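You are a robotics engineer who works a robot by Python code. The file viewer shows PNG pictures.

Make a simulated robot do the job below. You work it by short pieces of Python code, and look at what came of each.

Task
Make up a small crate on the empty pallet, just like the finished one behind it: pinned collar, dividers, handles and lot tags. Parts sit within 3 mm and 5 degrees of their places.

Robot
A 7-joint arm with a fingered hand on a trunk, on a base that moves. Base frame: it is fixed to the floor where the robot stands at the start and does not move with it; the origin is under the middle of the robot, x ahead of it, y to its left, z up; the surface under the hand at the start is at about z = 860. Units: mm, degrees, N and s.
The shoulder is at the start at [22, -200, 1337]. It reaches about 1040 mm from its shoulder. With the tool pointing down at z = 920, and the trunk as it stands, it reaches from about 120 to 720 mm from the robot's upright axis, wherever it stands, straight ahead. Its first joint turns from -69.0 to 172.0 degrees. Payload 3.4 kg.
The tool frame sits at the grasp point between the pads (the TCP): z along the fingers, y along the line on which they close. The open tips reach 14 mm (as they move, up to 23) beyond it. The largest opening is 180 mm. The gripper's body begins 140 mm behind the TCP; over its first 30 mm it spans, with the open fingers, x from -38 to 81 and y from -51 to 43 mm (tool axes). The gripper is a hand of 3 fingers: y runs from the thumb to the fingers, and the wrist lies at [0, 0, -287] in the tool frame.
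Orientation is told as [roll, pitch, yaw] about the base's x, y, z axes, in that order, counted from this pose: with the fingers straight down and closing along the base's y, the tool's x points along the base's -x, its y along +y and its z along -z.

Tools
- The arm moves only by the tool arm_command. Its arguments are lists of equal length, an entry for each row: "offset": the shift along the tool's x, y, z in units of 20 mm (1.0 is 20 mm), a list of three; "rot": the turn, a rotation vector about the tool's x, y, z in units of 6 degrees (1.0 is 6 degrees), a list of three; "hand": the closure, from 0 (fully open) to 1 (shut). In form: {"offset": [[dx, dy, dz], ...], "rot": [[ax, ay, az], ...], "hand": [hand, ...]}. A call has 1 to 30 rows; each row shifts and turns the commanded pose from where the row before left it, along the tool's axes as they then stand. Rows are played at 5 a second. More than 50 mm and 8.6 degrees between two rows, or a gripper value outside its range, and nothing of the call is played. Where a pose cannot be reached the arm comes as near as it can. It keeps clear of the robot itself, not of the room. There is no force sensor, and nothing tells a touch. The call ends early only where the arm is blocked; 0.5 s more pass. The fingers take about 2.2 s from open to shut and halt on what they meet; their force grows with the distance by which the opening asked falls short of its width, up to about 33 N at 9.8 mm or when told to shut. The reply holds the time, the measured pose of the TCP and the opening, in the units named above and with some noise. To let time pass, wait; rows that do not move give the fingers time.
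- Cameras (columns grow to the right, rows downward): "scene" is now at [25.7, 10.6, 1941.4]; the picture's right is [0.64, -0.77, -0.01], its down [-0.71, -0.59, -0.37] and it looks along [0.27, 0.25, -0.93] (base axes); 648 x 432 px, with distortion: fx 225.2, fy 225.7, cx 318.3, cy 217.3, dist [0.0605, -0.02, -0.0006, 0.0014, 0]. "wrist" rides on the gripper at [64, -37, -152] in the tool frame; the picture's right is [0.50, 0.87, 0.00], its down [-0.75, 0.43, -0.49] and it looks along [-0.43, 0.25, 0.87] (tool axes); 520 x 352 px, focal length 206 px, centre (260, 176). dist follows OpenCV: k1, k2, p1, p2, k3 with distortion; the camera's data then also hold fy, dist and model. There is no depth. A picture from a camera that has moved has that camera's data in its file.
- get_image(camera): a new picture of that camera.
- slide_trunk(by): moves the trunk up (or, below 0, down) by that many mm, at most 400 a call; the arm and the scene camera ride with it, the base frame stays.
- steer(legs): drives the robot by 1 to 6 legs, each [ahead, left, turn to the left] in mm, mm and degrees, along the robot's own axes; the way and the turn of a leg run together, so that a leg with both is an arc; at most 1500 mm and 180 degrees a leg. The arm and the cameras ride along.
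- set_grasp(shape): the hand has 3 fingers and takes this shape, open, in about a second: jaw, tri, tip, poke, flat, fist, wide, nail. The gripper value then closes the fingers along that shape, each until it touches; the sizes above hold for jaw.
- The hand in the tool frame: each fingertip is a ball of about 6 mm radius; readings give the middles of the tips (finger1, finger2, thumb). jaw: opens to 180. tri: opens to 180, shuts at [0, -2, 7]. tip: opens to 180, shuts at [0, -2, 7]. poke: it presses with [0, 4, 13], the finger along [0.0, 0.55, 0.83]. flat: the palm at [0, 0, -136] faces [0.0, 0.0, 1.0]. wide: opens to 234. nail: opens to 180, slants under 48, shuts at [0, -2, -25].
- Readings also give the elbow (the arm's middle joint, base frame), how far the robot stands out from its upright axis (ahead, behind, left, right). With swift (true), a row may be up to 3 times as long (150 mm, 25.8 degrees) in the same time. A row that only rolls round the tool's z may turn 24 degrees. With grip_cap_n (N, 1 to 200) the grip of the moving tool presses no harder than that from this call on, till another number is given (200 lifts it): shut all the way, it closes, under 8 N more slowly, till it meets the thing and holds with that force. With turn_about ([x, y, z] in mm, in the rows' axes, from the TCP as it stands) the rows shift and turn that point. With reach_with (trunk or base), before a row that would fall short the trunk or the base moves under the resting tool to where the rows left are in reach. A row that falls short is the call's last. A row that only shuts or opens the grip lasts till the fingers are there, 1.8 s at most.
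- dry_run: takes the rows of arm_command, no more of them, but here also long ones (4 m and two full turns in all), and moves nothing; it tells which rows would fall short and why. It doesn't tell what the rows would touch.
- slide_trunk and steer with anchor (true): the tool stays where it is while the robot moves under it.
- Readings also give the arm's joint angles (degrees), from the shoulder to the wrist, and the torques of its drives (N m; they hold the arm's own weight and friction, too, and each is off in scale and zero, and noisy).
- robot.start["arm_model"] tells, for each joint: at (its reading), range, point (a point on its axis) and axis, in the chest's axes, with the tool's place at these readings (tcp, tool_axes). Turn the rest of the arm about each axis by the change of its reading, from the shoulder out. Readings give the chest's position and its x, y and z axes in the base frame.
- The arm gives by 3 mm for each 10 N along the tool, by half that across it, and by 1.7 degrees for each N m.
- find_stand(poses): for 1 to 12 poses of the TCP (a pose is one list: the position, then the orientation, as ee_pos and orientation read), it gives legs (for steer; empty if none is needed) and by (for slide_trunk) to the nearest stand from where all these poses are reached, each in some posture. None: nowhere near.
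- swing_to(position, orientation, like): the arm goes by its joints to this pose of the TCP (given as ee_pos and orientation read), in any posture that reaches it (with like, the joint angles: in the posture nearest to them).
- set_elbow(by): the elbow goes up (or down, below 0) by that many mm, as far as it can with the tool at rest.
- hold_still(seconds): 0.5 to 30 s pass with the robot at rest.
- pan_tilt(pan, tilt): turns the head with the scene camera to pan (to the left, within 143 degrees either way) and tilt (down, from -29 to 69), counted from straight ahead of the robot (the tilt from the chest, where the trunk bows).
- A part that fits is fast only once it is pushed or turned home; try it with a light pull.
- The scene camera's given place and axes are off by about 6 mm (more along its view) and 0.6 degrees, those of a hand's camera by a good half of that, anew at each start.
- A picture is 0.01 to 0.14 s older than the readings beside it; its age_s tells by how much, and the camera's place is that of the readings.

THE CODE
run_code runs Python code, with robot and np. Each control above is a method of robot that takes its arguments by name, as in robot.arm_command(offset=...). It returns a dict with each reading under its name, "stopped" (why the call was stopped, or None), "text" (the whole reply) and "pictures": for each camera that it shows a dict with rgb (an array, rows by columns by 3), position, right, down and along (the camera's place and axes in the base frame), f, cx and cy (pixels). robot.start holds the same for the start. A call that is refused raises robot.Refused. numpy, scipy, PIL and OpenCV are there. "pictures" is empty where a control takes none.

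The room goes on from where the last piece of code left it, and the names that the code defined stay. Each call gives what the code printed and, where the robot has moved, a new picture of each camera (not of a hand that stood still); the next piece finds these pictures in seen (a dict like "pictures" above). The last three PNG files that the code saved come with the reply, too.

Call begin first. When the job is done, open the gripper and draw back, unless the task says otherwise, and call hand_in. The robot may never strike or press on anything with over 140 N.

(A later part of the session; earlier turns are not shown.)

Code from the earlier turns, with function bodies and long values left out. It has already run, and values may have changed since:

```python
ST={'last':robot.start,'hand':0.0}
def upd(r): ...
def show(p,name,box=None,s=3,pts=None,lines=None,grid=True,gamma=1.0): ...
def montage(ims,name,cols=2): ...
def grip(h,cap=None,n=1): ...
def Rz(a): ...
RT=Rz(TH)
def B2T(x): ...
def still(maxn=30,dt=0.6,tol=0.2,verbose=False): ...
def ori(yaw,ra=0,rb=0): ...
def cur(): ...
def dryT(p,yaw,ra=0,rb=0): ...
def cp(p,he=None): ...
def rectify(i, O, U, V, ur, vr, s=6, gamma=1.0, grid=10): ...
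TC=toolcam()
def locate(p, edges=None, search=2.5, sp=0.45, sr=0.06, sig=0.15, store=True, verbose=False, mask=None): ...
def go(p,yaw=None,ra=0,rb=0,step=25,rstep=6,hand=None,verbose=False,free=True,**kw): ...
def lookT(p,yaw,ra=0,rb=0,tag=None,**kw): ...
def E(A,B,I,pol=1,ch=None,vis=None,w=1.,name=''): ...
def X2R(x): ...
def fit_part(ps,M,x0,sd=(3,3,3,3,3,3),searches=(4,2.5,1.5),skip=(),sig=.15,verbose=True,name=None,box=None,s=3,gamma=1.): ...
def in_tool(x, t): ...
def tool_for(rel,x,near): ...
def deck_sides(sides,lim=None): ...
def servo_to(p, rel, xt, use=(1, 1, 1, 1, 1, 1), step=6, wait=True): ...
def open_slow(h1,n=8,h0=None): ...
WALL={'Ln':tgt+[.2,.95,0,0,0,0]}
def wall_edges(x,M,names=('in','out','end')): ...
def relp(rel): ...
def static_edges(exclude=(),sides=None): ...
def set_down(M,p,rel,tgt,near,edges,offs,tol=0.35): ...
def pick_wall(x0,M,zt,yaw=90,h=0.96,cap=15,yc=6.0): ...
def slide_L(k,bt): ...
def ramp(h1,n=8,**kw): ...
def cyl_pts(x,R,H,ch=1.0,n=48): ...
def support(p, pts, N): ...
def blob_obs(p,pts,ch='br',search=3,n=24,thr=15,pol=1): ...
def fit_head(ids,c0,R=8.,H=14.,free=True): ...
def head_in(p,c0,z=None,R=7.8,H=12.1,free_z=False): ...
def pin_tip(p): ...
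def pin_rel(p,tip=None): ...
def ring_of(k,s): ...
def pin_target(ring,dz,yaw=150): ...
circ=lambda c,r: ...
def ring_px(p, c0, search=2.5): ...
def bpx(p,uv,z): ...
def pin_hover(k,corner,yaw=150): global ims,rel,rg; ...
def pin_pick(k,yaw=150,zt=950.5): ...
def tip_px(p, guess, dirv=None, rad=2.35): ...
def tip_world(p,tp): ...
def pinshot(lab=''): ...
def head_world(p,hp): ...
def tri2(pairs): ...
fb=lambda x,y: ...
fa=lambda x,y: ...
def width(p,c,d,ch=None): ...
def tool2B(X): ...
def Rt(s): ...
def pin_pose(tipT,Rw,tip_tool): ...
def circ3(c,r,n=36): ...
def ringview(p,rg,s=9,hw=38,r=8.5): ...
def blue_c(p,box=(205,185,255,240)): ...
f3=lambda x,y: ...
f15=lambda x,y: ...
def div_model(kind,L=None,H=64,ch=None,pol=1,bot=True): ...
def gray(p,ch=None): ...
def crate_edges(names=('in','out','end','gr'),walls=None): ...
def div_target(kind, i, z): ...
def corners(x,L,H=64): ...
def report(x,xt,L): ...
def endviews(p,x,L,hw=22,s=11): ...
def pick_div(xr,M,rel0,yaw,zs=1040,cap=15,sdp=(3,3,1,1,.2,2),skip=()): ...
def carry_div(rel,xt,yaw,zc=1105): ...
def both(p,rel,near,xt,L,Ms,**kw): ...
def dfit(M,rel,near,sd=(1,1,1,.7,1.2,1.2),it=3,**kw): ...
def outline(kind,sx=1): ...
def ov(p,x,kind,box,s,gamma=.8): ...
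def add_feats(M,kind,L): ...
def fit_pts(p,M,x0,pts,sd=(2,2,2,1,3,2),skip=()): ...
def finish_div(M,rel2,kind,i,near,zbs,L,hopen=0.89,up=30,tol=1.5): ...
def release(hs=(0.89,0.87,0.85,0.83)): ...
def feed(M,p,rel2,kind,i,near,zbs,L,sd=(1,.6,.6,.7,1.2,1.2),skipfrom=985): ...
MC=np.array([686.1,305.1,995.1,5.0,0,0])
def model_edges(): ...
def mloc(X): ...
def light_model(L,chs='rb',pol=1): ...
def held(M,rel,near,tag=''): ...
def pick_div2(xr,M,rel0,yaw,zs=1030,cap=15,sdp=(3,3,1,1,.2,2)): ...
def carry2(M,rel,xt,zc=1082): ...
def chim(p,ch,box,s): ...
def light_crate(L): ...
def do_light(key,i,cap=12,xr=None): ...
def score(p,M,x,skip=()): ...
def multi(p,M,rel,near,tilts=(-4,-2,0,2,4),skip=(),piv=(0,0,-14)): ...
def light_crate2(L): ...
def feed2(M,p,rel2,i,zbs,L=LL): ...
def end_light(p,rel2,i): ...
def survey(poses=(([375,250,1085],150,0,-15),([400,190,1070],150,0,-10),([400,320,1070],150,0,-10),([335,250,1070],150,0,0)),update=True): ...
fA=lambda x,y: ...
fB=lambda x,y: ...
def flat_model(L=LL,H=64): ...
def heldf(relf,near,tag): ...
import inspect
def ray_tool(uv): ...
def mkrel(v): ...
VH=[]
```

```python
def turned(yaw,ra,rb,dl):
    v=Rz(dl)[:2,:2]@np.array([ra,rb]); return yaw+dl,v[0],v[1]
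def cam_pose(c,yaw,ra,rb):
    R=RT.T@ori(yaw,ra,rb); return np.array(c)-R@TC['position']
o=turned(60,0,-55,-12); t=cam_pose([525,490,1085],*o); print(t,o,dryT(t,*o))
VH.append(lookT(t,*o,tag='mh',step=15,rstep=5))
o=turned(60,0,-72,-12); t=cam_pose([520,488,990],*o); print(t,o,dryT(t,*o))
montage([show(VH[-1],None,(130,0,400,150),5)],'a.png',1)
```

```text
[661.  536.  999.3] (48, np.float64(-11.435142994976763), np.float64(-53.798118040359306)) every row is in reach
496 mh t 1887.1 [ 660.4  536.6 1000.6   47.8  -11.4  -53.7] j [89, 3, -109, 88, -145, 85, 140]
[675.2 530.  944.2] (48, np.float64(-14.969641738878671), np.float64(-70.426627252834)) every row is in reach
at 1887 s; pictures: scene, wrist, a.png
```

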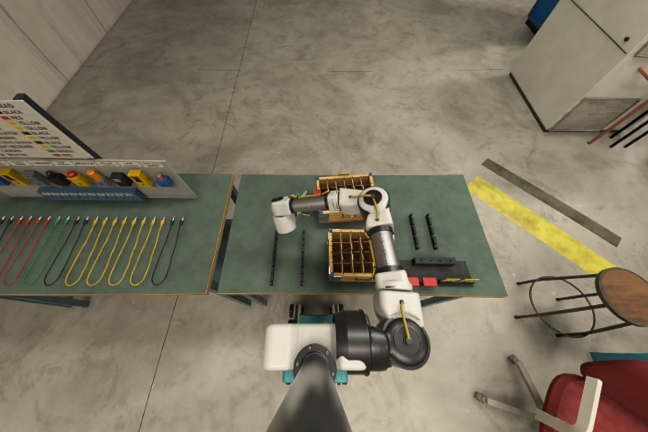

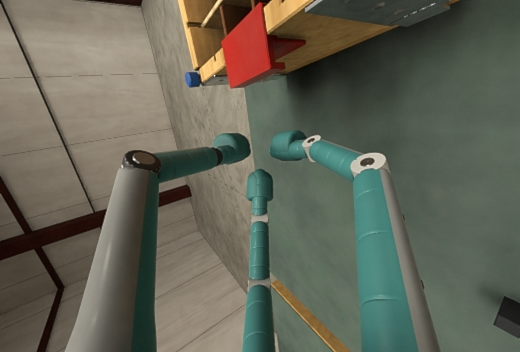

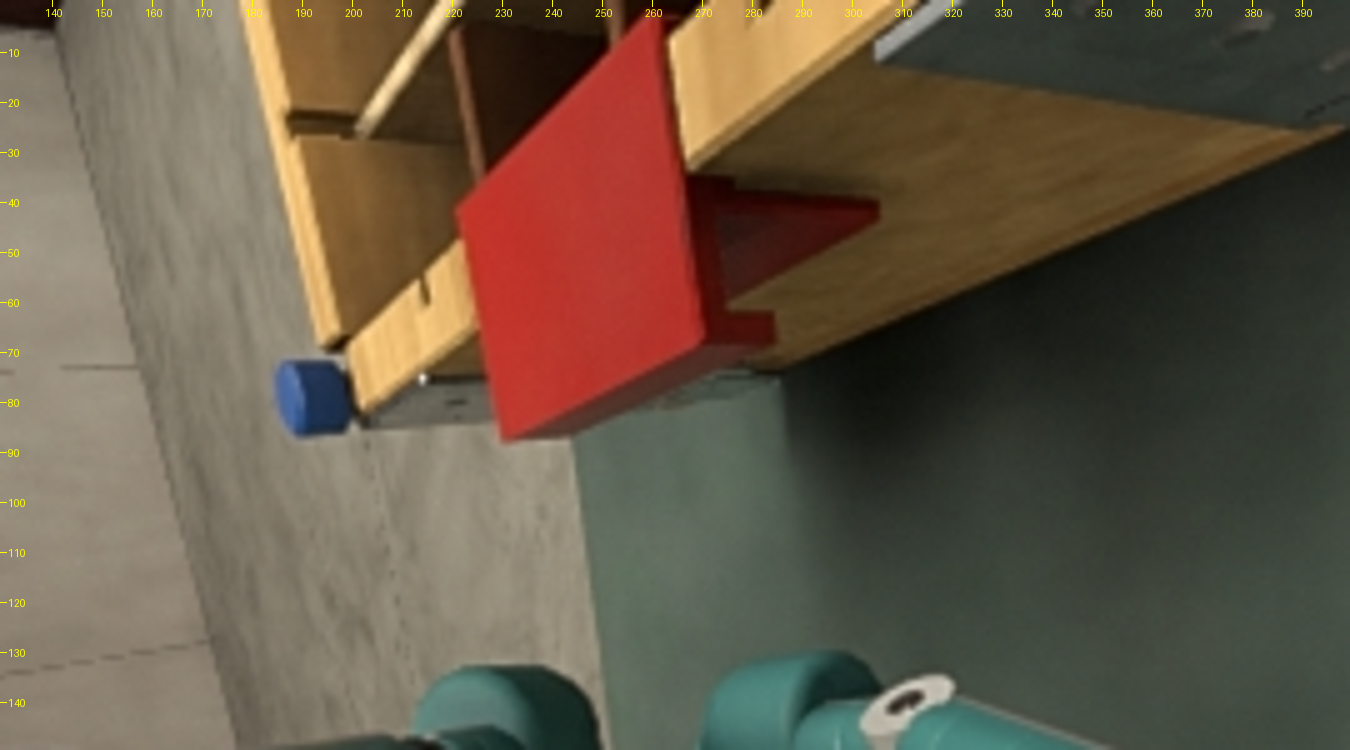

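```python
o=turned(60,0,-72,-12); t=cam_pose([520,488,1000],*o)
VH.append(lookT(t,*o,tag='mh',step=12,rstep=4)); print(B2T(np.array(ST['last']['elbow'])))
R5=Rz(MC[3]); O=np.array(MC[:3])+R5@[-29.5,0,0]
ims=[rectify(q,O,R5@[0,1,0],[0,0,1],(115,185),(-55,15),s=8,gamma=.7) for q in VH[1:]]
ims.append(show(VH[-1],None,(200,0,340,112),5,gamma=.7))
montage(ims,'a.png',3)
```

```text
497 mh t 1889.7 [675.8 529.2 954.5  47.9 -15.2 -70.5] j [81, -4, -120, 82, -165, 91, 152]
[ 395.9  315.6 1279.8]
at 1890 s; pictures: scene, wrist
```

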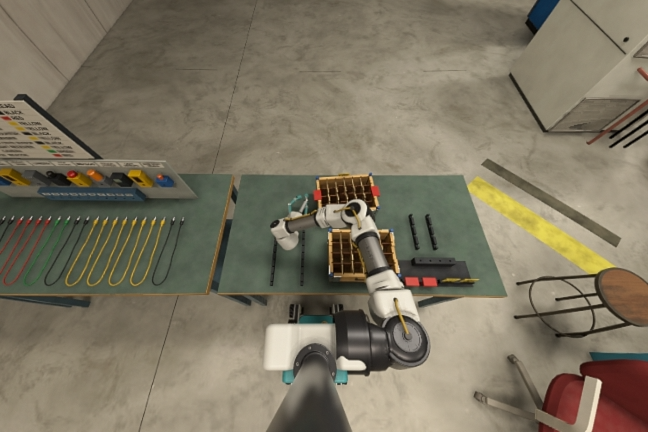

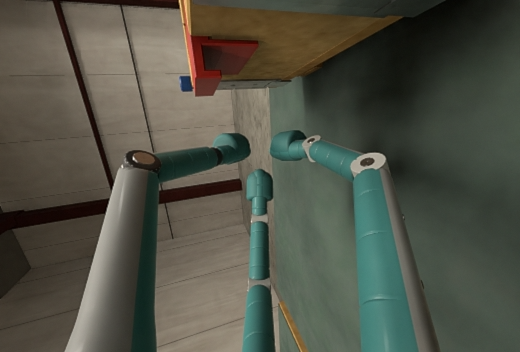

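```python
montage(ims[:2],'a.png',2); ims[2].save('b.png')
```

```text
at 1890 s; pictures: a.png, b.png
```

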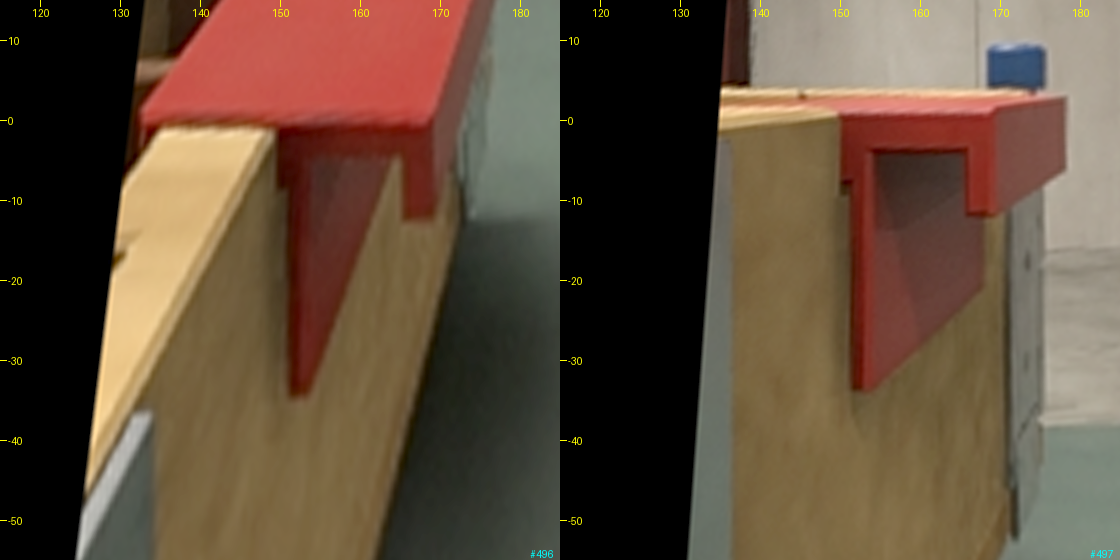

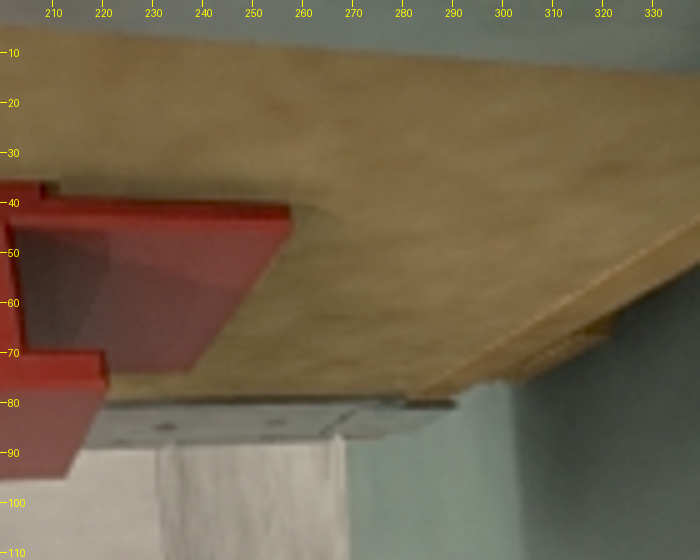

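```python
go([640,560,1050],55,-5,-35,step=15,rstep=5)
go([470,520,1120],90,0,0,step=25,rstep=6,verbose=True)
print(B2T(np.r_[ST['last']['robot x, y, heading'][:2],0]))
r=upd(robot.steer(legs=[[-100,0,0],[0,-300,-0.4]])); still(); ST['cmd']=cur(); print(cur(),ST['last']['robot x, y, heading'],B2T(np.r_[ST['last']['robot x, y, heading'][:2],0]),ST['last']['joint angles'])
for pose_ in [([275,25,900],90,0,0),([275,-45,900],90,0,0),([367,95,1000],180,0,0),([367,405,1000],0,0,0),([260,-240,920],90,0,0),([255,250,1000],90,0,0),([480,250,1000],90,0,0),([480,250,1000],270,0,0),([255,250,1000],270,0,0)]:
    print(pose_,dryT(*pose_))
```

```text
t 1896.1 [ 469.9  520.9 1120.2   90.2   -0.2    0.1] off [-0.1  0.9  0.2  0.2 -0.2  0.1] j [95, 18, -89, 90, -86, 93, 73]
[  0.5 461.    0. ]
[ 370.1  219.6 1120.5   89.8   -0.4    0.1] [-120.9, 146.1, 6.2] [-104.4  158.3    0. ] [95.1, 17.3, -88.6, 90.5, -85.5, 93.2, 73.4]
([275, 25, 900], 90, 0, 0) every row is in reach
([275, -45, 900], 90, 0, 0) every row is in reach
([367, 95, 1000], 180, 0, 0) every row is in reach
([367, 405, 1000], 0, 0, 0) every row is in reach
([260, -240, 920], 90, 0, 0) every row is in reach
([255, 250, 1000], 90, 0, 0) every row is in reach
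([480, 250, 1000], 90, 0, 0) every row is in reach
([480, 250, 1000], 270, 0, 0) every row is in reach
([255, 250, 1000], 270, 0, 0) every row is in reach
at 1909 s; pictures: scene, wrist
```

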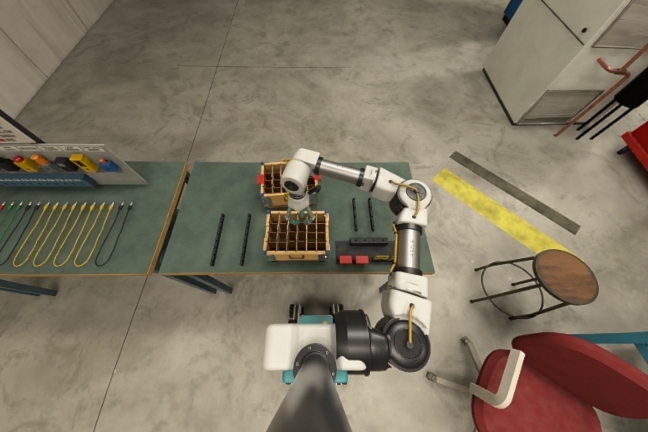

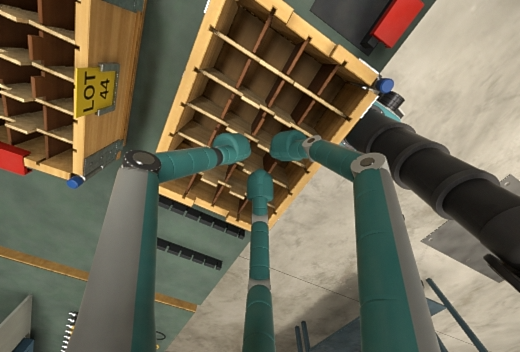

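```python
grip(0.7)
VR=[]
go([290,0,1100],90,0,0,step=25)
VR.append(lookT([275,-5,990],90,0,0,tag='rh'))
VR.append(lookT([275,-45,950],90,0,0,tag='rh'))
VR.append(lookT([275,-10,960],60,25,0,tag='rh'))
VR.append(lookT([250,-20,960],150,0,0,tag='rh'))
montage([show(q,None,(130,0,390,260),3,gamma=.7) for q in VR[:2]],'a.png',2)
montage([show(q,None,(130,0,390,260),3,gamma=.7) for q in VR[2:]],'b.png',2)
```

```text
498 rh t 1916.3 [275.6  -3.3 989.5  90.2   0.1  -0.1] j [81, 55, -91, 122, -99, 85, 66]
499 rh t 1918.5 [274.7 -43.8 949.4  90.2   0.1  -0.1] j [80, 61, -95, 120, -102, 80, 60]
500 rh t 1921.3 [275.8 -10.6 960.2  59.9  24.8   0.2] j [70, 73, -90, 117, -85, 59, 69]
501 rh t 1925.9 [248.9 -19.1 959.2 149.9   0.1  -0.1] j [82, 59, -96, 125, -101, 82, 8]
at 1926 s; pictures: scene, wrist, a.png, b.png
```

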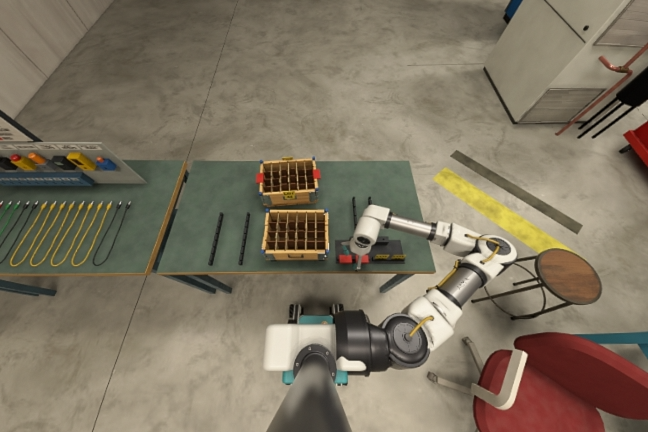

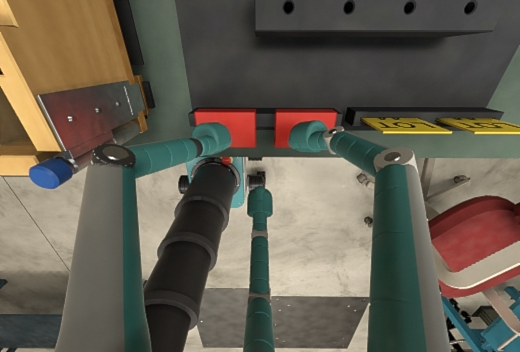

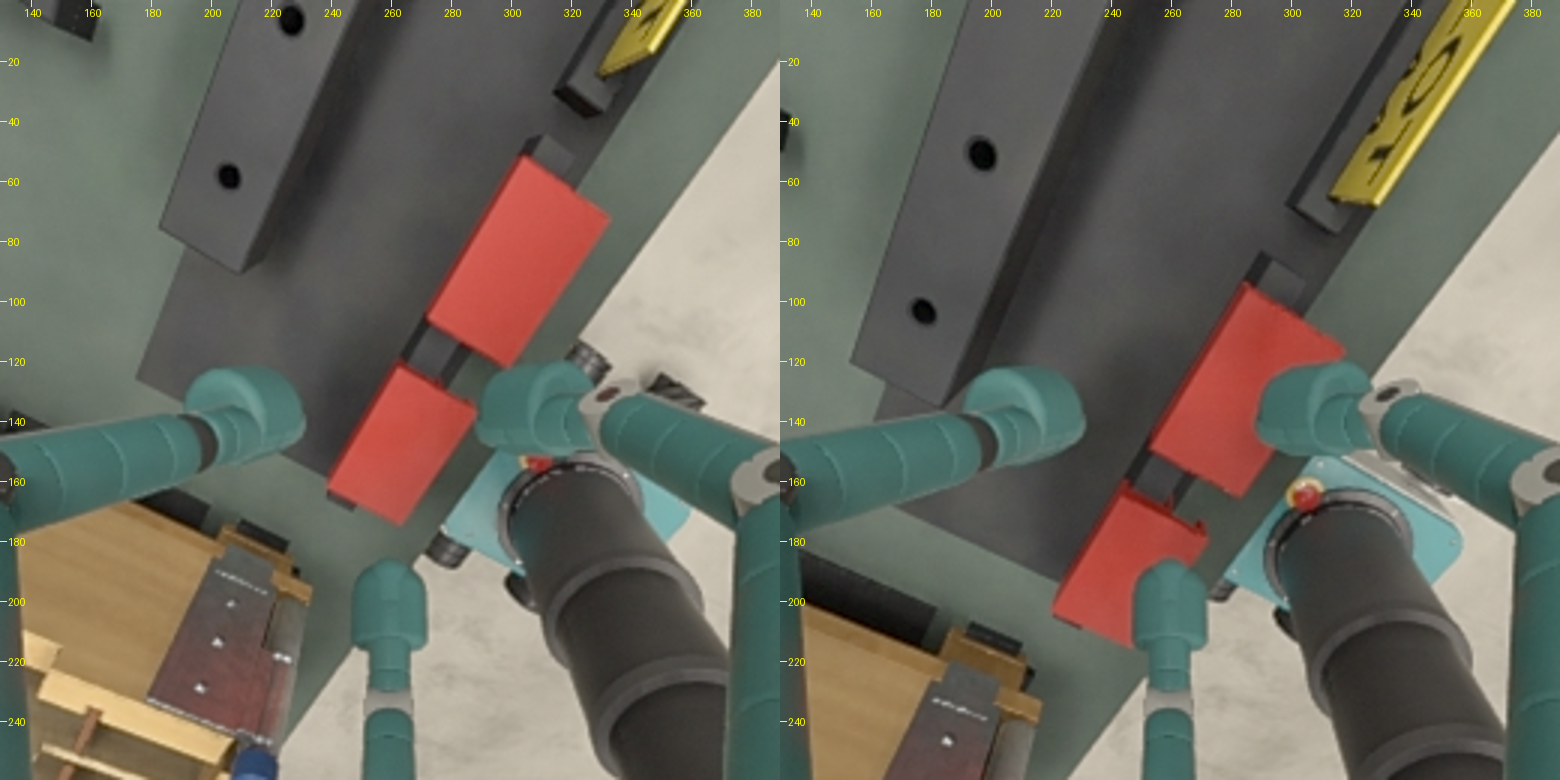

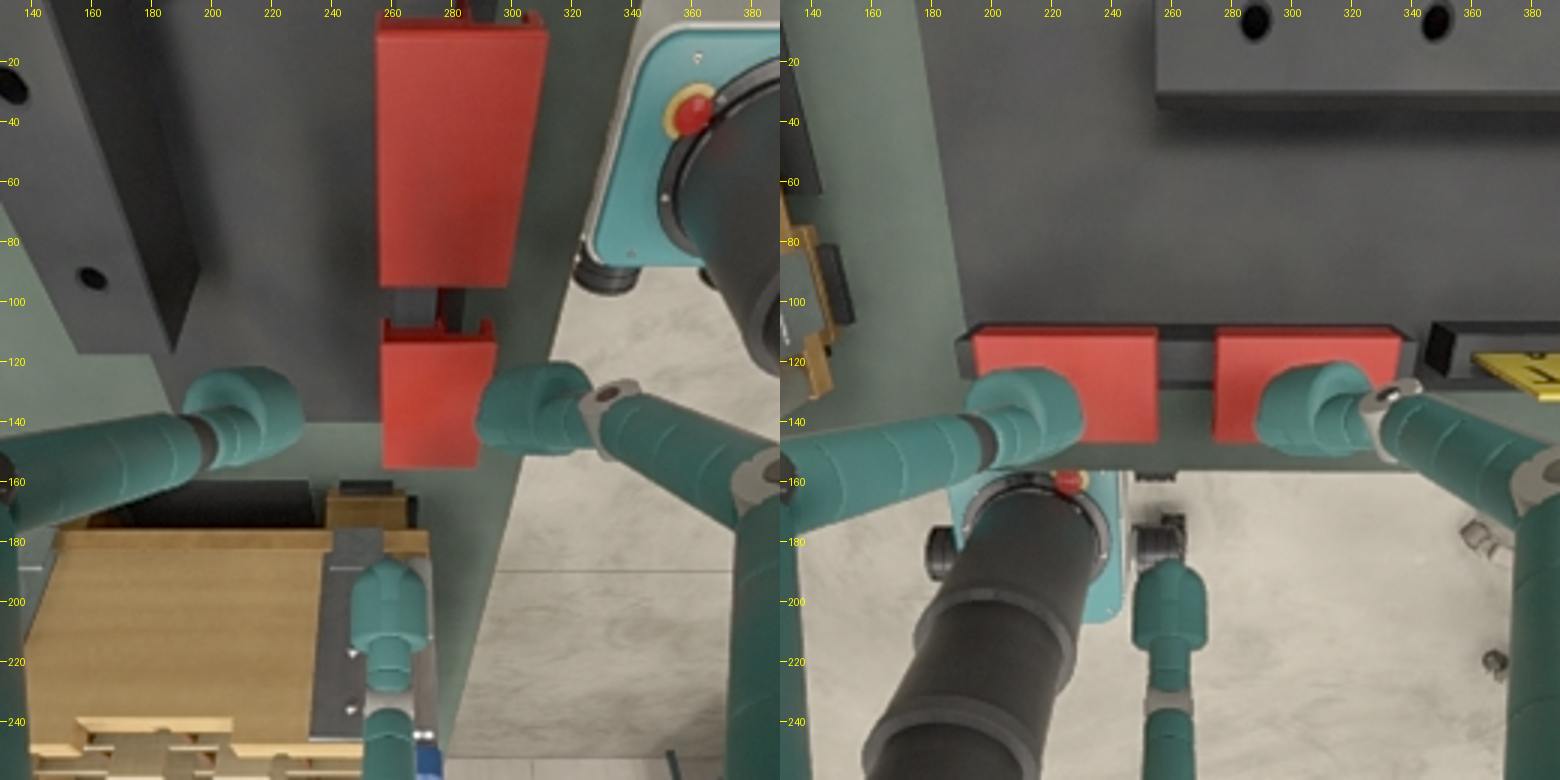

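```python
def px(i,x,y,x0=130,y0=0,s=3,off=0): return (x0+(x-off)/s-.5,y0+y/s-.5)
A,B,C,D=VR
pts={
'H2 far-right':[(A,px(0,525,155)),(B,px(0,1248,285,off=780)),(C,px(0,377,31)),(D,px(0,1400,335,off=780))],
'H2 near-right':[(A,px(0,611,216)),(B,px(0,1346,350,off=780)),(C,px(0,548,30))],
'H2 far-left':[(A,px(0,428,317)),(B,px(0,1152,448,off=780)),(C,px(0,380,286)),(D,px(0,1215,335,off=780))],
'H2 near-left':[(A,px(0,508,368)),(B,px(0,1241,498,off=780)),(C,px(0,509,287)),(D,px(0,1214,441,off=780))],
'H1 far-right':[(A,px(0,401,364)),(C,px(0,382,342)),(D,px(0,1159,335,off=780))],
'H1 near-right':[(A,px(0,478,408)),(C,px(0,497,343)),(D,px(0,1159,442,off=780))],
'H1 far-left':[(A,px(0,329,488)),(B,px(0,1053,613,off=780)),(C,px(0,383,467)),(D,px(0,973,335,off=780))],
'H1 near-left':[(A,px(0,401,526)),(C,px(0,478,468))]}
for k,v in pts.items(): print(k,tri2(v))
```

```text
H2 far-right (array([277.9, -94.7, 903. ]), np.float64(0.3594150120387682))
H2 near-right (array([242.1, -95. , 905.2]), np.float64(0.49375046239654413))
H2 far-left (array([277.7, -34.8, 903. ]), np.float64(0.8923092747665375))
H2 near-left (array([241.2, -35. , 904.2]), np.float64(0.5908711525958938))
H1 far-right (array([277.9, -15.7, 904.4]), np.float64(0.27579913989453797))
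H1 near-right (array([242. , -15.9, 905. ]), np.float64(1.1210187511610672))
H1 far-left (array([277.4,  44.9, 903.8]), np.float64(1.310113065584236))
H1 near-left (array([241. ,  45.4, 903.2]), np.float64(0.10278454726972419))
at 1926 s; pictures: none, as the robot has not moved
```

```python
VR.append(lookT([235,-30,945],150,0,35,tag='rh',step=15,rstep=5))
go([260,-45,990],100,20,10,step=15,rstep=6)
VR.append(lookT([262,-60,948],60,45,0,tag='rh',step=15,rstep=5))
montage([show(q,None,(130,0,390,200),3.5,gamma=.6) for q in VR[4:]],'a.png',2)
montage([rectify(VR[4],[277.8,0,0],[0,1,0],[0,0,1],(-110,60),(860,915),s=6,gamma=.6),rectify(VR[5],[0,-94.8,0],[1,0,0],[0,0,1],(230,295),(860,915),s=10,gamma=.6)],'b.png',1)
```

```text
502 rh t 1929.0 [236.1 -30.2 944.2 149.9   0.2  34.9] j [76, 48, -98, 95, -76, 96, -13]
503 rh t 1936.8 [261.9 -61.4 947.   59.9  45.    0. ] j [61, 84, -97, 109, -50, 48, 23]
at 1937 s; pictures: scene, wrist, a.png, b.png
```

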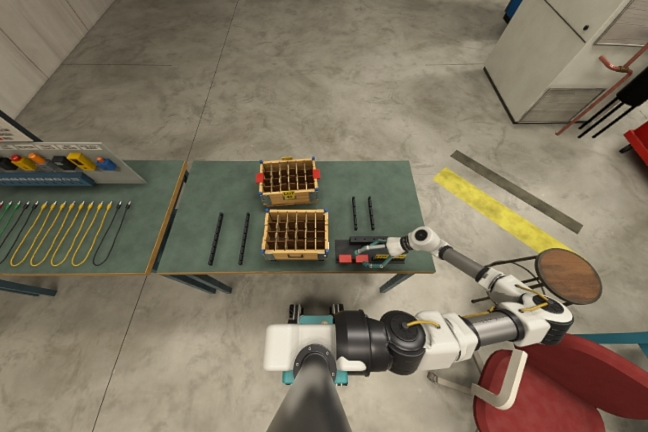

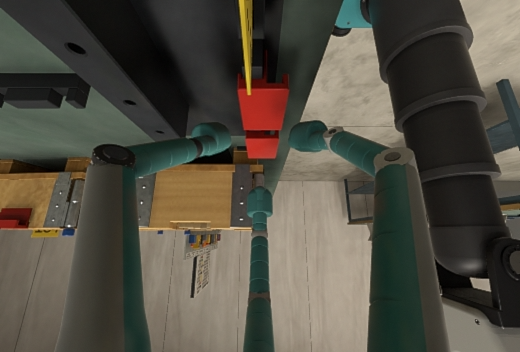

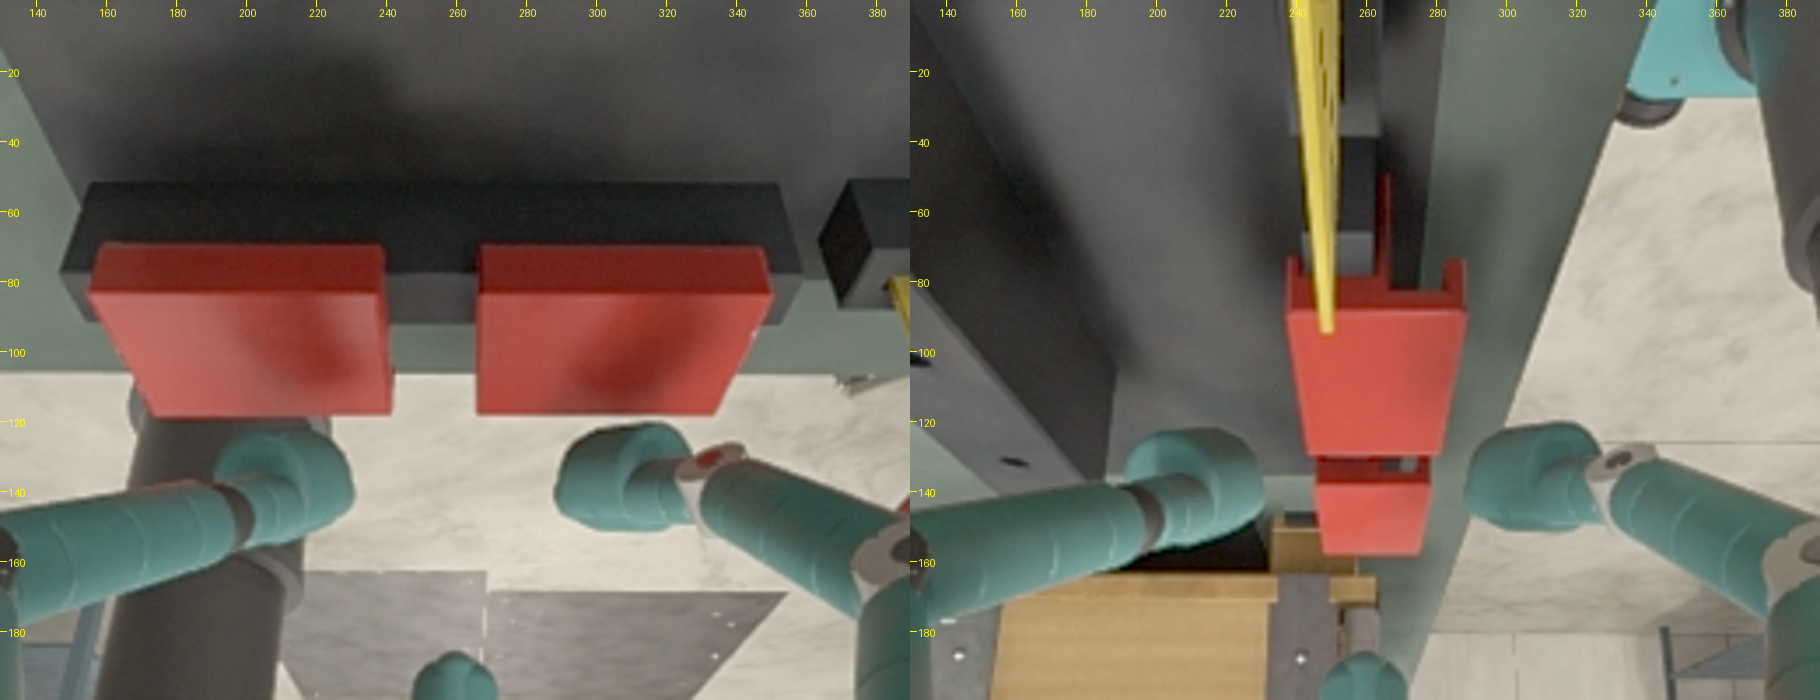

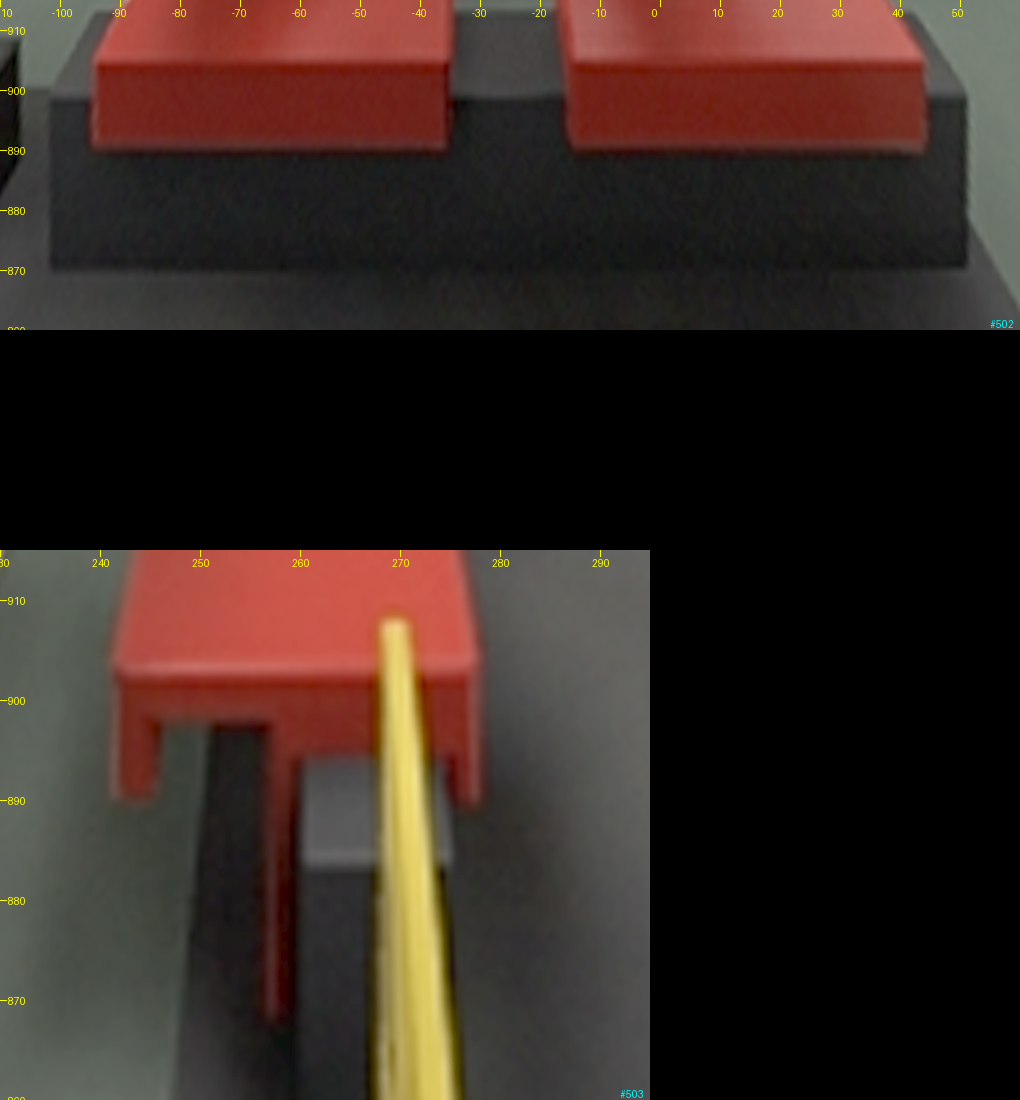

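```python
print(B2T(np.array(ST['last']['elbow'])))
go([262,-40,1010],75,15,0,step=15,rstep=5,verbose=True)
go([300,40,1080],120,0,0,step=20,rstep=6,verbose=True)
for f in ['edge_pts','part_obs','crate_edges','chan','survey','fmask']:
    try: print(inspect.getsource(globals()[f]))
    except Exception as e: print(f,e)
```

```text
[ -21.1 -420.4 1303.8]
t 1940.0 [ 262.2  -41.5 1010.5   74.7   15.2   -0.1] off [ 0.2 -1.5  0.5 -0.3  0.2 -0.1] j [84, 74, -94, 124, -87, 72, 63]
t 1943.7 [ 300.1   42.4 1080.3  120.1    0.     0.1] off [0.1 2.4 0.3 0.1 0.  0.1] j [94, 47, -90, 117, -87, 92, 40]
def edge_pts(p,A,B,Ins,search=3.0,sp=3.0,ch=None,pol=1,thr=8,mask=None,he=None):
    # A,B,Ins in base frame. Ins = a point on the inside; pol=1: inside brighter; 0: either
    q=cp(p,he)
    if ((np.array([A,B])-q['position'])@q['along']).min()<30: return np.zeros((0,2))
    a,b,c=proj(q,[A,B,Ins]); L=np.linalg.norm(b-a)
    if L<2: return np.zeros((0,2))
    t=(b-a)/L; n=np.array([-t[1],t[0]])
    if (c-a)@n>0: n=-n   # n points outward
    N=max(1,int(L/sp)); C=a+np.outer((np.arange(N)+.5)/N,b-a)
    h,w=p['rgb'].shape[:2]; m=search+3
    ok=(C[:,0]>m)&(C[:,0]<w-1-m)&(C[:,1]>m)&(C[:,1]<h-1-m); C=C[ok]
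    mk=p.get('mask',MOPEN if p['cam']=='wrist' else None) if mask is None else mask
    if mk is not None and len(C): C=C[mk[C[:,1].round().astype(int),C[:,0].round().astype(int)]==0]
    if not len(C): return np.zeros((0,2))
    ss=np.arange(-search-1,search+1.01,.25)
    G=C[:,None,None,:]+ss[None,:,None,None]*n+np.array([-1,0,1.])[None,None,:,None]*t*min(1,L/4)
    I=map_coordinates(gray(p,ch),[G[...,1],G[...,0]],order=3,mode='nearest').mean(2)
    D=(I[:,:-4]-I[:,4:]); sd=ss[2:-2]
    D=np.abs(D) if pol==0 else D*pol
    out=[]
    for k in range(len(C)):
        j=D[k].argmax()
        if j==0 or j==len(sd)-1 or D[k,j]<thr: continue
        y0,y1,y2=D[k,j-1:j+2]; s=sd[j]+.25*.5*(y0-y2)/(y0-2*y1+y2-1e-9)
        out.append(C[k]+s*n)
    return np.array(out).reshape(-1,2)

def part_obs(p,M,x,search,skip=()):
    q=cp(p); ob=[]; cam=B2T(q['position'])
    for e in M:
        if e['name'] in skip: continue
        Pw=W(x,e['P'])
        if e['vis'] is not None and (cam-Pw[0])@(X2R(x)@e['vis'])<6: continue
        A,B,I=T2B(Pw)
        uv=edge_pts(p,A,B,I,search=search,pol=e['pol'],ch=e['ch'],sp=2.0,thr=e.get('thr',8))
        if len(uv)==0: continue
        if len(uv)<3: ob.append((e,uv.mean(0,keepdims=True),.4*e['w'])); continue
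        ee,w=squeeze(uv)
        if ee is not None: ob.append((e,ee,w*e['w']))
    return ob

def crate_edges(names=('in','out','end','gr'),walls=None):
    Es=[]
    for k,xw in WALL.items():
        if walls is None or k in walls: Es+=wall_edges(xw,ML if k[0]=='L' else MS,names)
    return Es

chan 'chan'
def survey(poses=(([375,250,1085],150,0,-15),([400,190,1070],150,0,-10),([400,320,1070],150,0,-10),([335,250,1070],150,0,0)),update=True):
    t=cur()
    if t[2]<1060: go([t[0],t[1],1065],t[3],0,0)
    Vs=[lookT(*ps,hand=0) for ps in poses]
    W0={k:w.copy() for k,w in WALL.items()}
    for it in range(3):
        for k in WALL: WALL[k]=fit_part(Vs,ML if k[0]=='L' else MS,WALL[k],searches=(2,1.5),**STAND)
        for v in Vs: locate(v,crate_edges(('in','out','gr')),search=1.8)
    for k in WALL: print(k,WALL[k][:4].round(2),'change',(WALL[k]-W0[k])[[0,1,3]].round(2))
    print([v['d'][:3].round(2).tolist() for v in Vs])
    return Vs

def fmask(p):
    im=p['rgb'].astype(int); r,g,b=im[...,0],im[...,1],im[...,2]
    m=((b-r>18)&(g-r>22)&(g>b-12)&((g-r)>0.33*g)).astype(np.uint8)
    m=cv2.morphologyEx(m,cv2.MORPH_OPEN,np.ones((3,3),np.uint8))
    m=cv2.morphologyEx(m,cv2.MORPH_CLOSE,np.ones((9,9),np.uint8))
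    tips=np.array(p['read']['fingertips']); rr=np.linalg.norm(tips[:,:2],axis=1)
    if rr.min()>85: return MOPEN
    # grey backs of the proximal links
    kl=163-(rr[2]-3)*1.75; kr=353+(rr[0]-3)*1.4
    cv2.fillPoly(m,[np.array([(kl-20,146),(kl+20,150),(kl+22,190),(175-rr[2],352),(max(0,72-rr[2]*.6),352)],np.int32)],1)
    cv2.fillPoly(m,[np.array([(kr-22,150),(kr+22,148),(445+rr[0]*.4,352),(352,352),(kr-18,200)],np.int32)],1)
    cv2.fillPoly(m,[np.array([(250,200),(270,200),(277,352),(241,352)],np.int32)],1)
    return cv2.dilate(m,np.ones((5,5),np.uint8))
at 1944 s; pictures: scene, wrist
```

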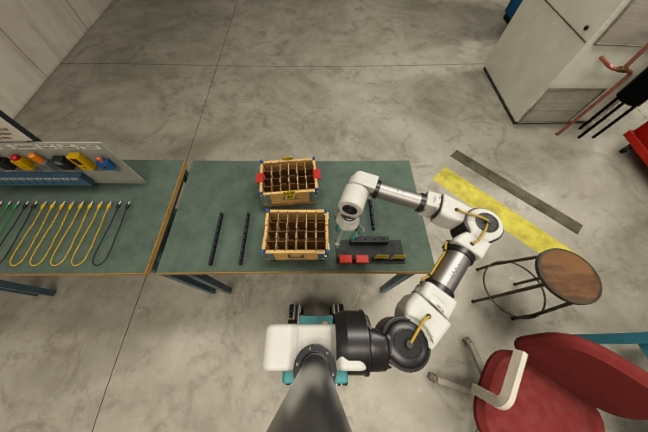

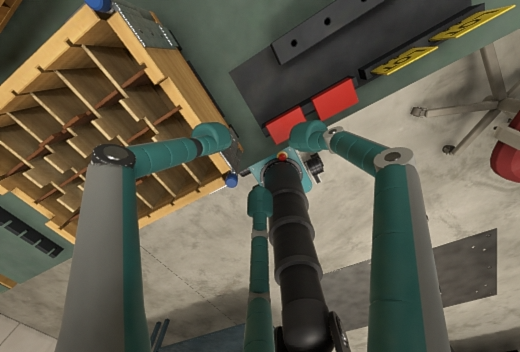

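```python
Vs=survey()
VN={}
VN['Sr']=lookT([367,112,1022],180,0,0,hand=0.6); locate(VN['Sr'],crate_edges(('in','out','gr')),search=2.0,verbose=True)
q=VN['Sr']
def rect_wall(q,k,z=0,ur=(-50,50),vr=(-20,20),s=10,gamma=.9):
    R=X2R(WALL[k]); return rectify(q,WALL[k][:3]+[0,0,z],R[:,1],R[:,0],ur,vr,s=s,gamma=gamma)
montage([rect_wall(q,'Sr'),rect_wall(q,'Sr',-9.5)],'a.png',1)
```

```text
504 None t 1947.7 [ 375.1  250.4 1083.5  150.    -0.1  -15. ] j [96, 14, -91, 100, -99, 88, 26]
505 None t 1949.9 [ 400.1  190.8 1070.1  150.1    0.2  -10.3] j [94, 23, -91, 98, -96, 87, 16]
506 None t 1952.5 [ 398.1  319.9 1072.3  150.1    0.   -10.1] j [94, 4, -90, 82, -96, 88, 18]
507 None t 1954.9 [ 335.   251.3 1070.7  150.1   -0.2    0.3] j [92, 14, -89, 93, -89, 92, 20]
Ln [264.8 250.6 995.4  -0.1] change [ 0.   1.  -0.2]
Lf [471.4 250.5 995.4 179.8] change [ 0.3  0.5 -0.1]
Sr [367.7 106.8 995.4  89.8] change [ 0.4  0.6 -0.1]
Sl [367.8 393.5 995.4 -89.8] change [ 0.5  0.6 -0.1]
[[-0.05, -0.33, -0.17], [0.0, -0.23, 0.29], [0.55, 0.23, 0.18], [0.73, 0.34, -0.1]]
508 None t 1957.6 [ 366.7  111.3 1021.9  179.9   -0.1    0.1] j [87, 33, -92, 101, -93, 87, -23]
loc 13 d [0.27, 0.31, 0.6, 0.03, 0.0, 0.05] res [-0.2  0.7  0.5  0.4  0.3  0.3  0.2  0.2 -1.2 -0.4  0.  -0.4  0.2  0.2 -0.5 -0.2 -0.4  0.3 -0.2 -0.1 -0.1  0.4 -0.   2.3  0.5 -0.2]
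at 1958 s; pictures: scene, wrist, a.png
```

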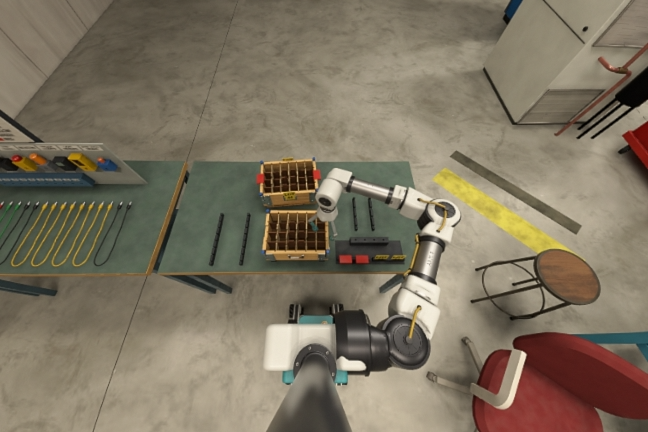

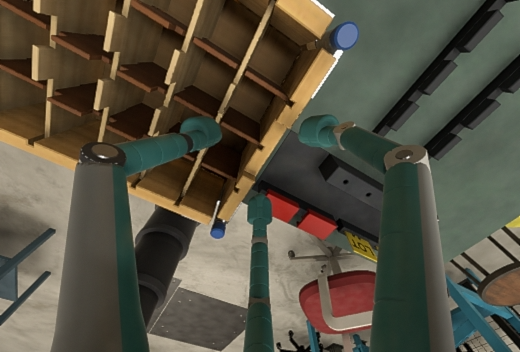

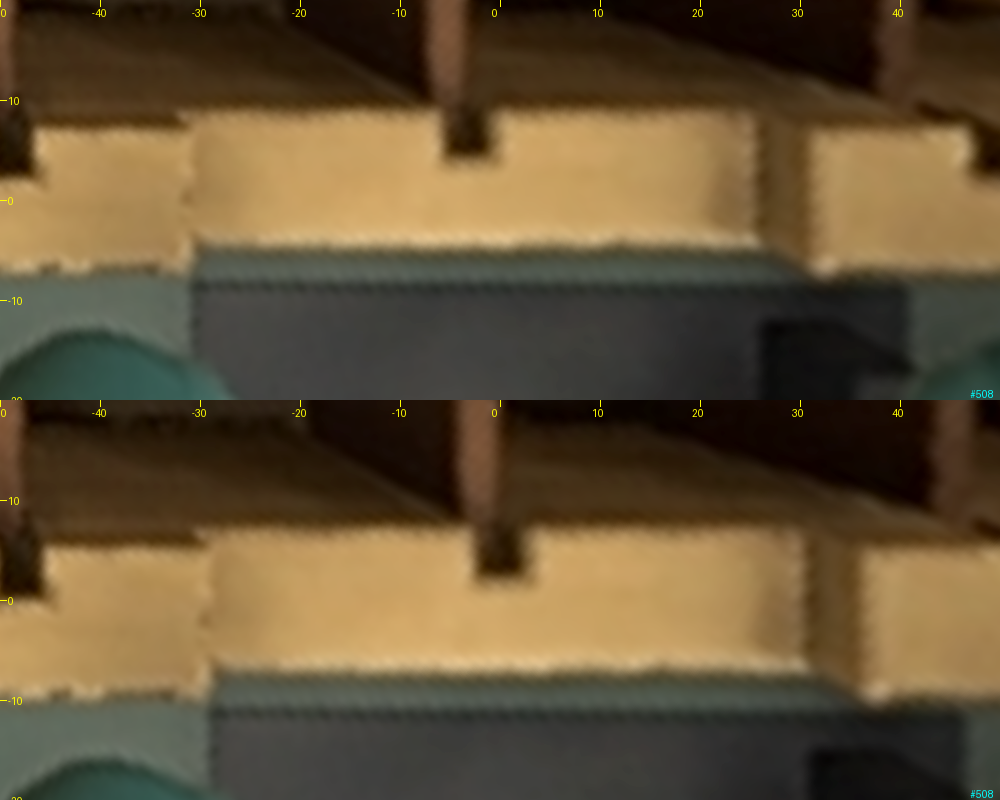

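```python
def handle_model(L=30.,Wd=18.25):
    M=[]; c=[0,0,0]
    for nm,n,A,B in (('in',[1,0,0],[Wd,-L+3,0],[Wd,L-3,0]),('lip',[-1,0,0],[-Wd,-L+3,0],[-Wd,L-3,0]),('e+',[0,1,0],[-Wd+3,L,0],[Wd-3,L,0]),('e-',[0,-1,0],[-Wd+3,-L,0],[Wd-3,-L,0])):
        n=np.array(n,float)
        M.append(E(A,B,c,1,'RG',vis=-n,name=nm))
        M.append(E(A,B,c,1,'r',vis=n-np.array([0,0,.15]),w=.5,name=nm+'_i'))
    M.append(E([Wd,-L+3,-14],[Wd,L-3,-14],[Wd,0,0],1,'RG',vis=np.array([1.,0,0]),w=.6,name='inb'))
    for sg in (1,-1):
        M.append(E([Wd,sg*L,-2],[Wd,sg*L,-12],[0,sg*L,-7],1,'RG',vis=np.array([-.2,sg*1.,0]),w=.5,name='v'))
        M.append(E([-Wd,sg*L,-2],[-Wd,sg*L,-11],[0,sg*L,-7],1,'RG',vis=np.array([.0,sg*1.,0]),w=.5,name='v'))
    return M
for L,Wd in ((29.6,18.0),(29.8,18.1),(30,18.25),(30.2,18.4)):
    MH=handle_model(L,Wd)
    for x0 in ([259.6,14.7,904,0,0,0],[259.7,-64.9,904,0,0,0]):
        print(L,Wd,end=' '); x=fit_part(VR,MH,x0,sd=(2,2,2,2,1,1),searches=(2.5,1.5))
MH=handle_model()
for q in VR:
    print(q['id'],end=' '); fit_part(q,MH,[259.7,-64.9,904,0,0,0],sd=(2,2,4,2,.3,.3),searches=(2.5,1.5))
```

```text
29.6 18.0 fit [259.29, 14.97, 904.44, -0.04, 1.19, 0.05] sd [0.12, 0.13, 0.16, 0.27, 0.24, 0.39] n 58 rms 1.80
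29.6 18.0 fit [259.02, -65.17, 904.38, 0.86, 2.19, -0.78] sd [0.08, 0.08, 0.09, 0.19, 0.21, 0.34] n 55 rms 1.90
29.8 18.1 fit [259.12, 15.11, 904.26, -0.04, 0.95, 0.08] sd [0.12, 0.13, 0.16, 0.27, 0.23, 0.37] n 58 rms 1.78
29.8 18.1 fit [258.86, -64.98, 904.16, 0.36, 2.16, -0.8] sd [0.07, 0.08, 0.09, 0.17, 0.2, 0.35] n 52 rms 1.89
30 18.25 fit [258.86, 15.29, 903.95, 0.24, 0.4, -0.09] sd [0.11, 0.14, 0.17, 0.24, 0.24, 0.36] n 58 rms 1.75
30 18.25 fit [259.2, -64.79, 904.17, -0.32, 1.67, -1.21] sd [0.07, 0.08, 0.09, 0.19, 0.21, 0.35] n 50 rms 1.82
30.2 18.4 fit [258.9, 15.48, 904.16, 0.31, 0.75, -0.46] sd [0.1, 0.13, 0.15, 0.23, 0.23, 0.36] n 58 rms 1.72
30.2 18.4 fit [259.06, -64.57, 904.04, 0.26, 1.53, -1.2] sd [0.07, 0.08, 0.1, 0.17, 0.21, 0.38] n 50 rms 1.75
498 fit [260.17, -64.21, 908.62, 0.57, 0.01, -0.01] sd [0.21, 0.1, 0.65, 0.32, 0.3, 0.3] n 8 rms 1.20
499 fit [258.99, -64.56, 906.12, 0.23, -0.0, -0.0] sd [0.66, 0.66, 1.74, 0.57, 0.3, 0.3] n 5 rms 0.10
500 fit [259.61, -65.19, 905.47, -0.13, 0.02, -0.07] sd [0.15, 0.25, 0.6, 0.24, 0.29, 0.3] n 8 rms 1.14
501 fit [259.51, -64.4, 907.37, -0.27, 0.02, -0.08] sd [0.42, 0.53, 1.31, 0.48, 0.3, 0.3] n 9 rms 1.58
502 fit [260.61, -64.12, 904.5, -0.14, 0.12, -0.17] sd [0.53, 0.32, 0.56, 0.37, 0.28, 0.29] n 8 rms 1.30
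503 fit [259.73, -70.53, 907.72, 0.18, 0.58, -0.08] sd [0.09, 0.5, 0.3, 0.24, 0.19, 0.28] n 12 rms 1.21
at 1958 s; pictures: none, as the robot has not moved
```

```python
def handle_model(L=30.,Wd=18.25,ch='rg'):
    M=[]; c=[0,0,0]
    for nm,n,A,B in (('in',[1,0,0],[Wd,-L+3,0],[Wd,L-3,0]),('lip',[-1,0,0],[-Wd,-L+3,0],[-Wd,L-3,0]),('e+',[0,1,0],[-Wd+3,L,0],[Wd-3,L,0]),('e-',[0,-1,0],[-Wd+3,-L,0],[Wd-3,-L,0])):
        n=np.array(n,float)
        M.append(E(A,B,c,1,ch,vis=-n,name=nm))
        M.append(E(A,B,c,1,'r',vis=n-np.array([0,0,.15]),w=.5,name=nm+'_i'))
    M.append(E([Wd,-L+3,-14],[Wd,L-3,-14],[Wd,0,0],1,ch,vis=np.array([1.,0,0]),w=.4,name='inb'))
    return M
for ch in ('rg','r'):
  for L,Wd in ((29.6,18.0),(30,18.25),(30.2,18.5)):
    MH=handle_model(L,Wd,ch); print(ch,L,Wd)
    for x0 in ([259.6,14.7,904,0,0,0],[259.7,-64.9,904,0,0,0]):
        x=fit_part(VR[:5],MH,x0,sd=(2,2,2,2,.1,.1),searches=(2.5,1.5))
    print('   single z',[round(fit_part(q,MH,[259.7,-64.9,904,0,0,0],sd=(2,2,4,2,.3,.3),searches=(2.5,1.5),verbose=False)[2],1) for q in VR],[round(fit_part(q,MH,[259.7,14.9,904,0,0,0],sd=(2,2,4,2,.3,.3),searches=(2.5,1.5),verbose=False)[2],1) for q in VR])
```

```text
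rg 29.6 18.0
fit [259.18, 15.28, 904.18, 0.07, 0.04, 0.02] sd [0.12, 0.16, 0.21, 0.21, 0.1, 0.1] n 38 rms 1.24
fit [259.34, -64.91, 904.33, 0.22, 0.06, -0.01] sd [0.09, 0.07, 0.13, 0.19, 0.1, 0.1] n 36 rms 1.40
   single z [np.float64(907.4), np.float64(903.2), np.float64(905.7), np.float64(907.4), np.float64(903.8), np.float64(905.4)] [np.float64(906.3), np.float64(906.0), np.float64(905.1), np.float64(907.8), np.float64(906.4), np.float64(904.8)]
rg 30 18.25
fit [258.87, 15.17, 903.93, 0.39, -0.03, 0.0] sd [0.13, 0.13, 0.18, 0.22, 0.09, 0.1] n 38 rms 1.07
fit [258.93, -64.69, 903.71, 0.06, -0.0, -0.05] sd [0.09, 0.05, 0.11, 0.18, 0.09, 0.1] n 36 rms 1.20
   single z [np.float64(904.3), np.float64(901.5), np.float64(903.6), np.float64(905.6), np.float64(902.6), np.float64(904.2)] [np.float64(903.6), np.float64(903.8), np.float64(903.6), np.float64(905.7), np.float64(905.3), np.float64(904.0)]
rg 30.2 18.5
fit [258.61, 15.2, 903.7, 0.66, -0.07, -0.01] sd [0.12, 0.12, 0.17, 0.21, 0.09, 0.1] n 38 rms 1.14
fit [258.67, -64.62, 903.39, -0.1, -0.07, -0.07] sd [0.11, 0.05, 0.12, 0.2, 0.09, 0.1] n 36 rms 1.42
   single z [np.float64(902.8), np.float64(900.1), np.float64(902.6), np.float64(903.6), np.float64(901.5), np.float64(903.0)] [np.float64(902.1), np.float64(902.5), np.float64(902.9), np.float64(903.4), np.float64(904.2), np.float64(903.1)]
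r 29.6 18.0
fit [259.35, 14.77, 904.81, 0.13, 0.06, 0.05] sd [0.12, 0.14, 0.2, 0.22, 0.1, 0.1] n 38 rms 1.35
fit [259.54, -65.0, 904.97, 0.55, 0.02, 0.04] sd [0.09, 0.06, 0.16, 0.19, 0.1, 0.1] n 34 rms 1.53
   single z [np.float64(906.0), np.float64(899.0), np.float64(906.1), np.float64(906.7), np.float64(905.4), np.float64(905.6)] [np.float64(904.8), np.float64(904.9), np.float64(906.4), np.float64(907.2), np.float64(906.7), np.float64(904.9)]
r 30 18.25
fit [259.03, 14.94, 904.28, 0.1, -0.0, 0.03] sd [0.13, 0.13, 0.19, 0.23, 0.09, 0.1] n 38 rms 1.31
fit [259.13, -64.77, 903.9, 0.17, -0.0, -0.0] sd [0.1, 0.06, 0.16, 0.19, 0.1, 0.1] n 30 rms 1.34
   single z [np.float64(903.0), np.float64(899.4), np.float64(904.1), np.float64(905.1), np.float64(908.9), np.float64(904.3)] [np.float64(902.3), np.float64(903.5), np.float64(905.0), np.float64(905.0), np.float64(905.7), np.float64(904.3)]
r 30.2 18.5
fit [259.09, 14.84, 904.29, 0.03, -0.05, -0.01] sd [0.14, 0.14, 0.2, 0.23, 0.09, 0.1] n 37 rms 1.35
fit [258.99, -64.76, 903.87, -0.33, -0.05, -0.02] sd [0.13, 0.07, 0.15, 0.24, 0.1, 0.1] n 33 rms 1.59
   single z [np.float64(901.5), np.float64(903.6), np.float64(903.0), np.float64(903.1), np.float64(907.9), np.float64(903.2)] [np.float64(901.1), np.float64(902.6), np.float64(904.4), np.float64(902.6), np.float64(904.8), np.float64(903.5)]
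at 1958 s; pictures: none, as the robot has not moved
```

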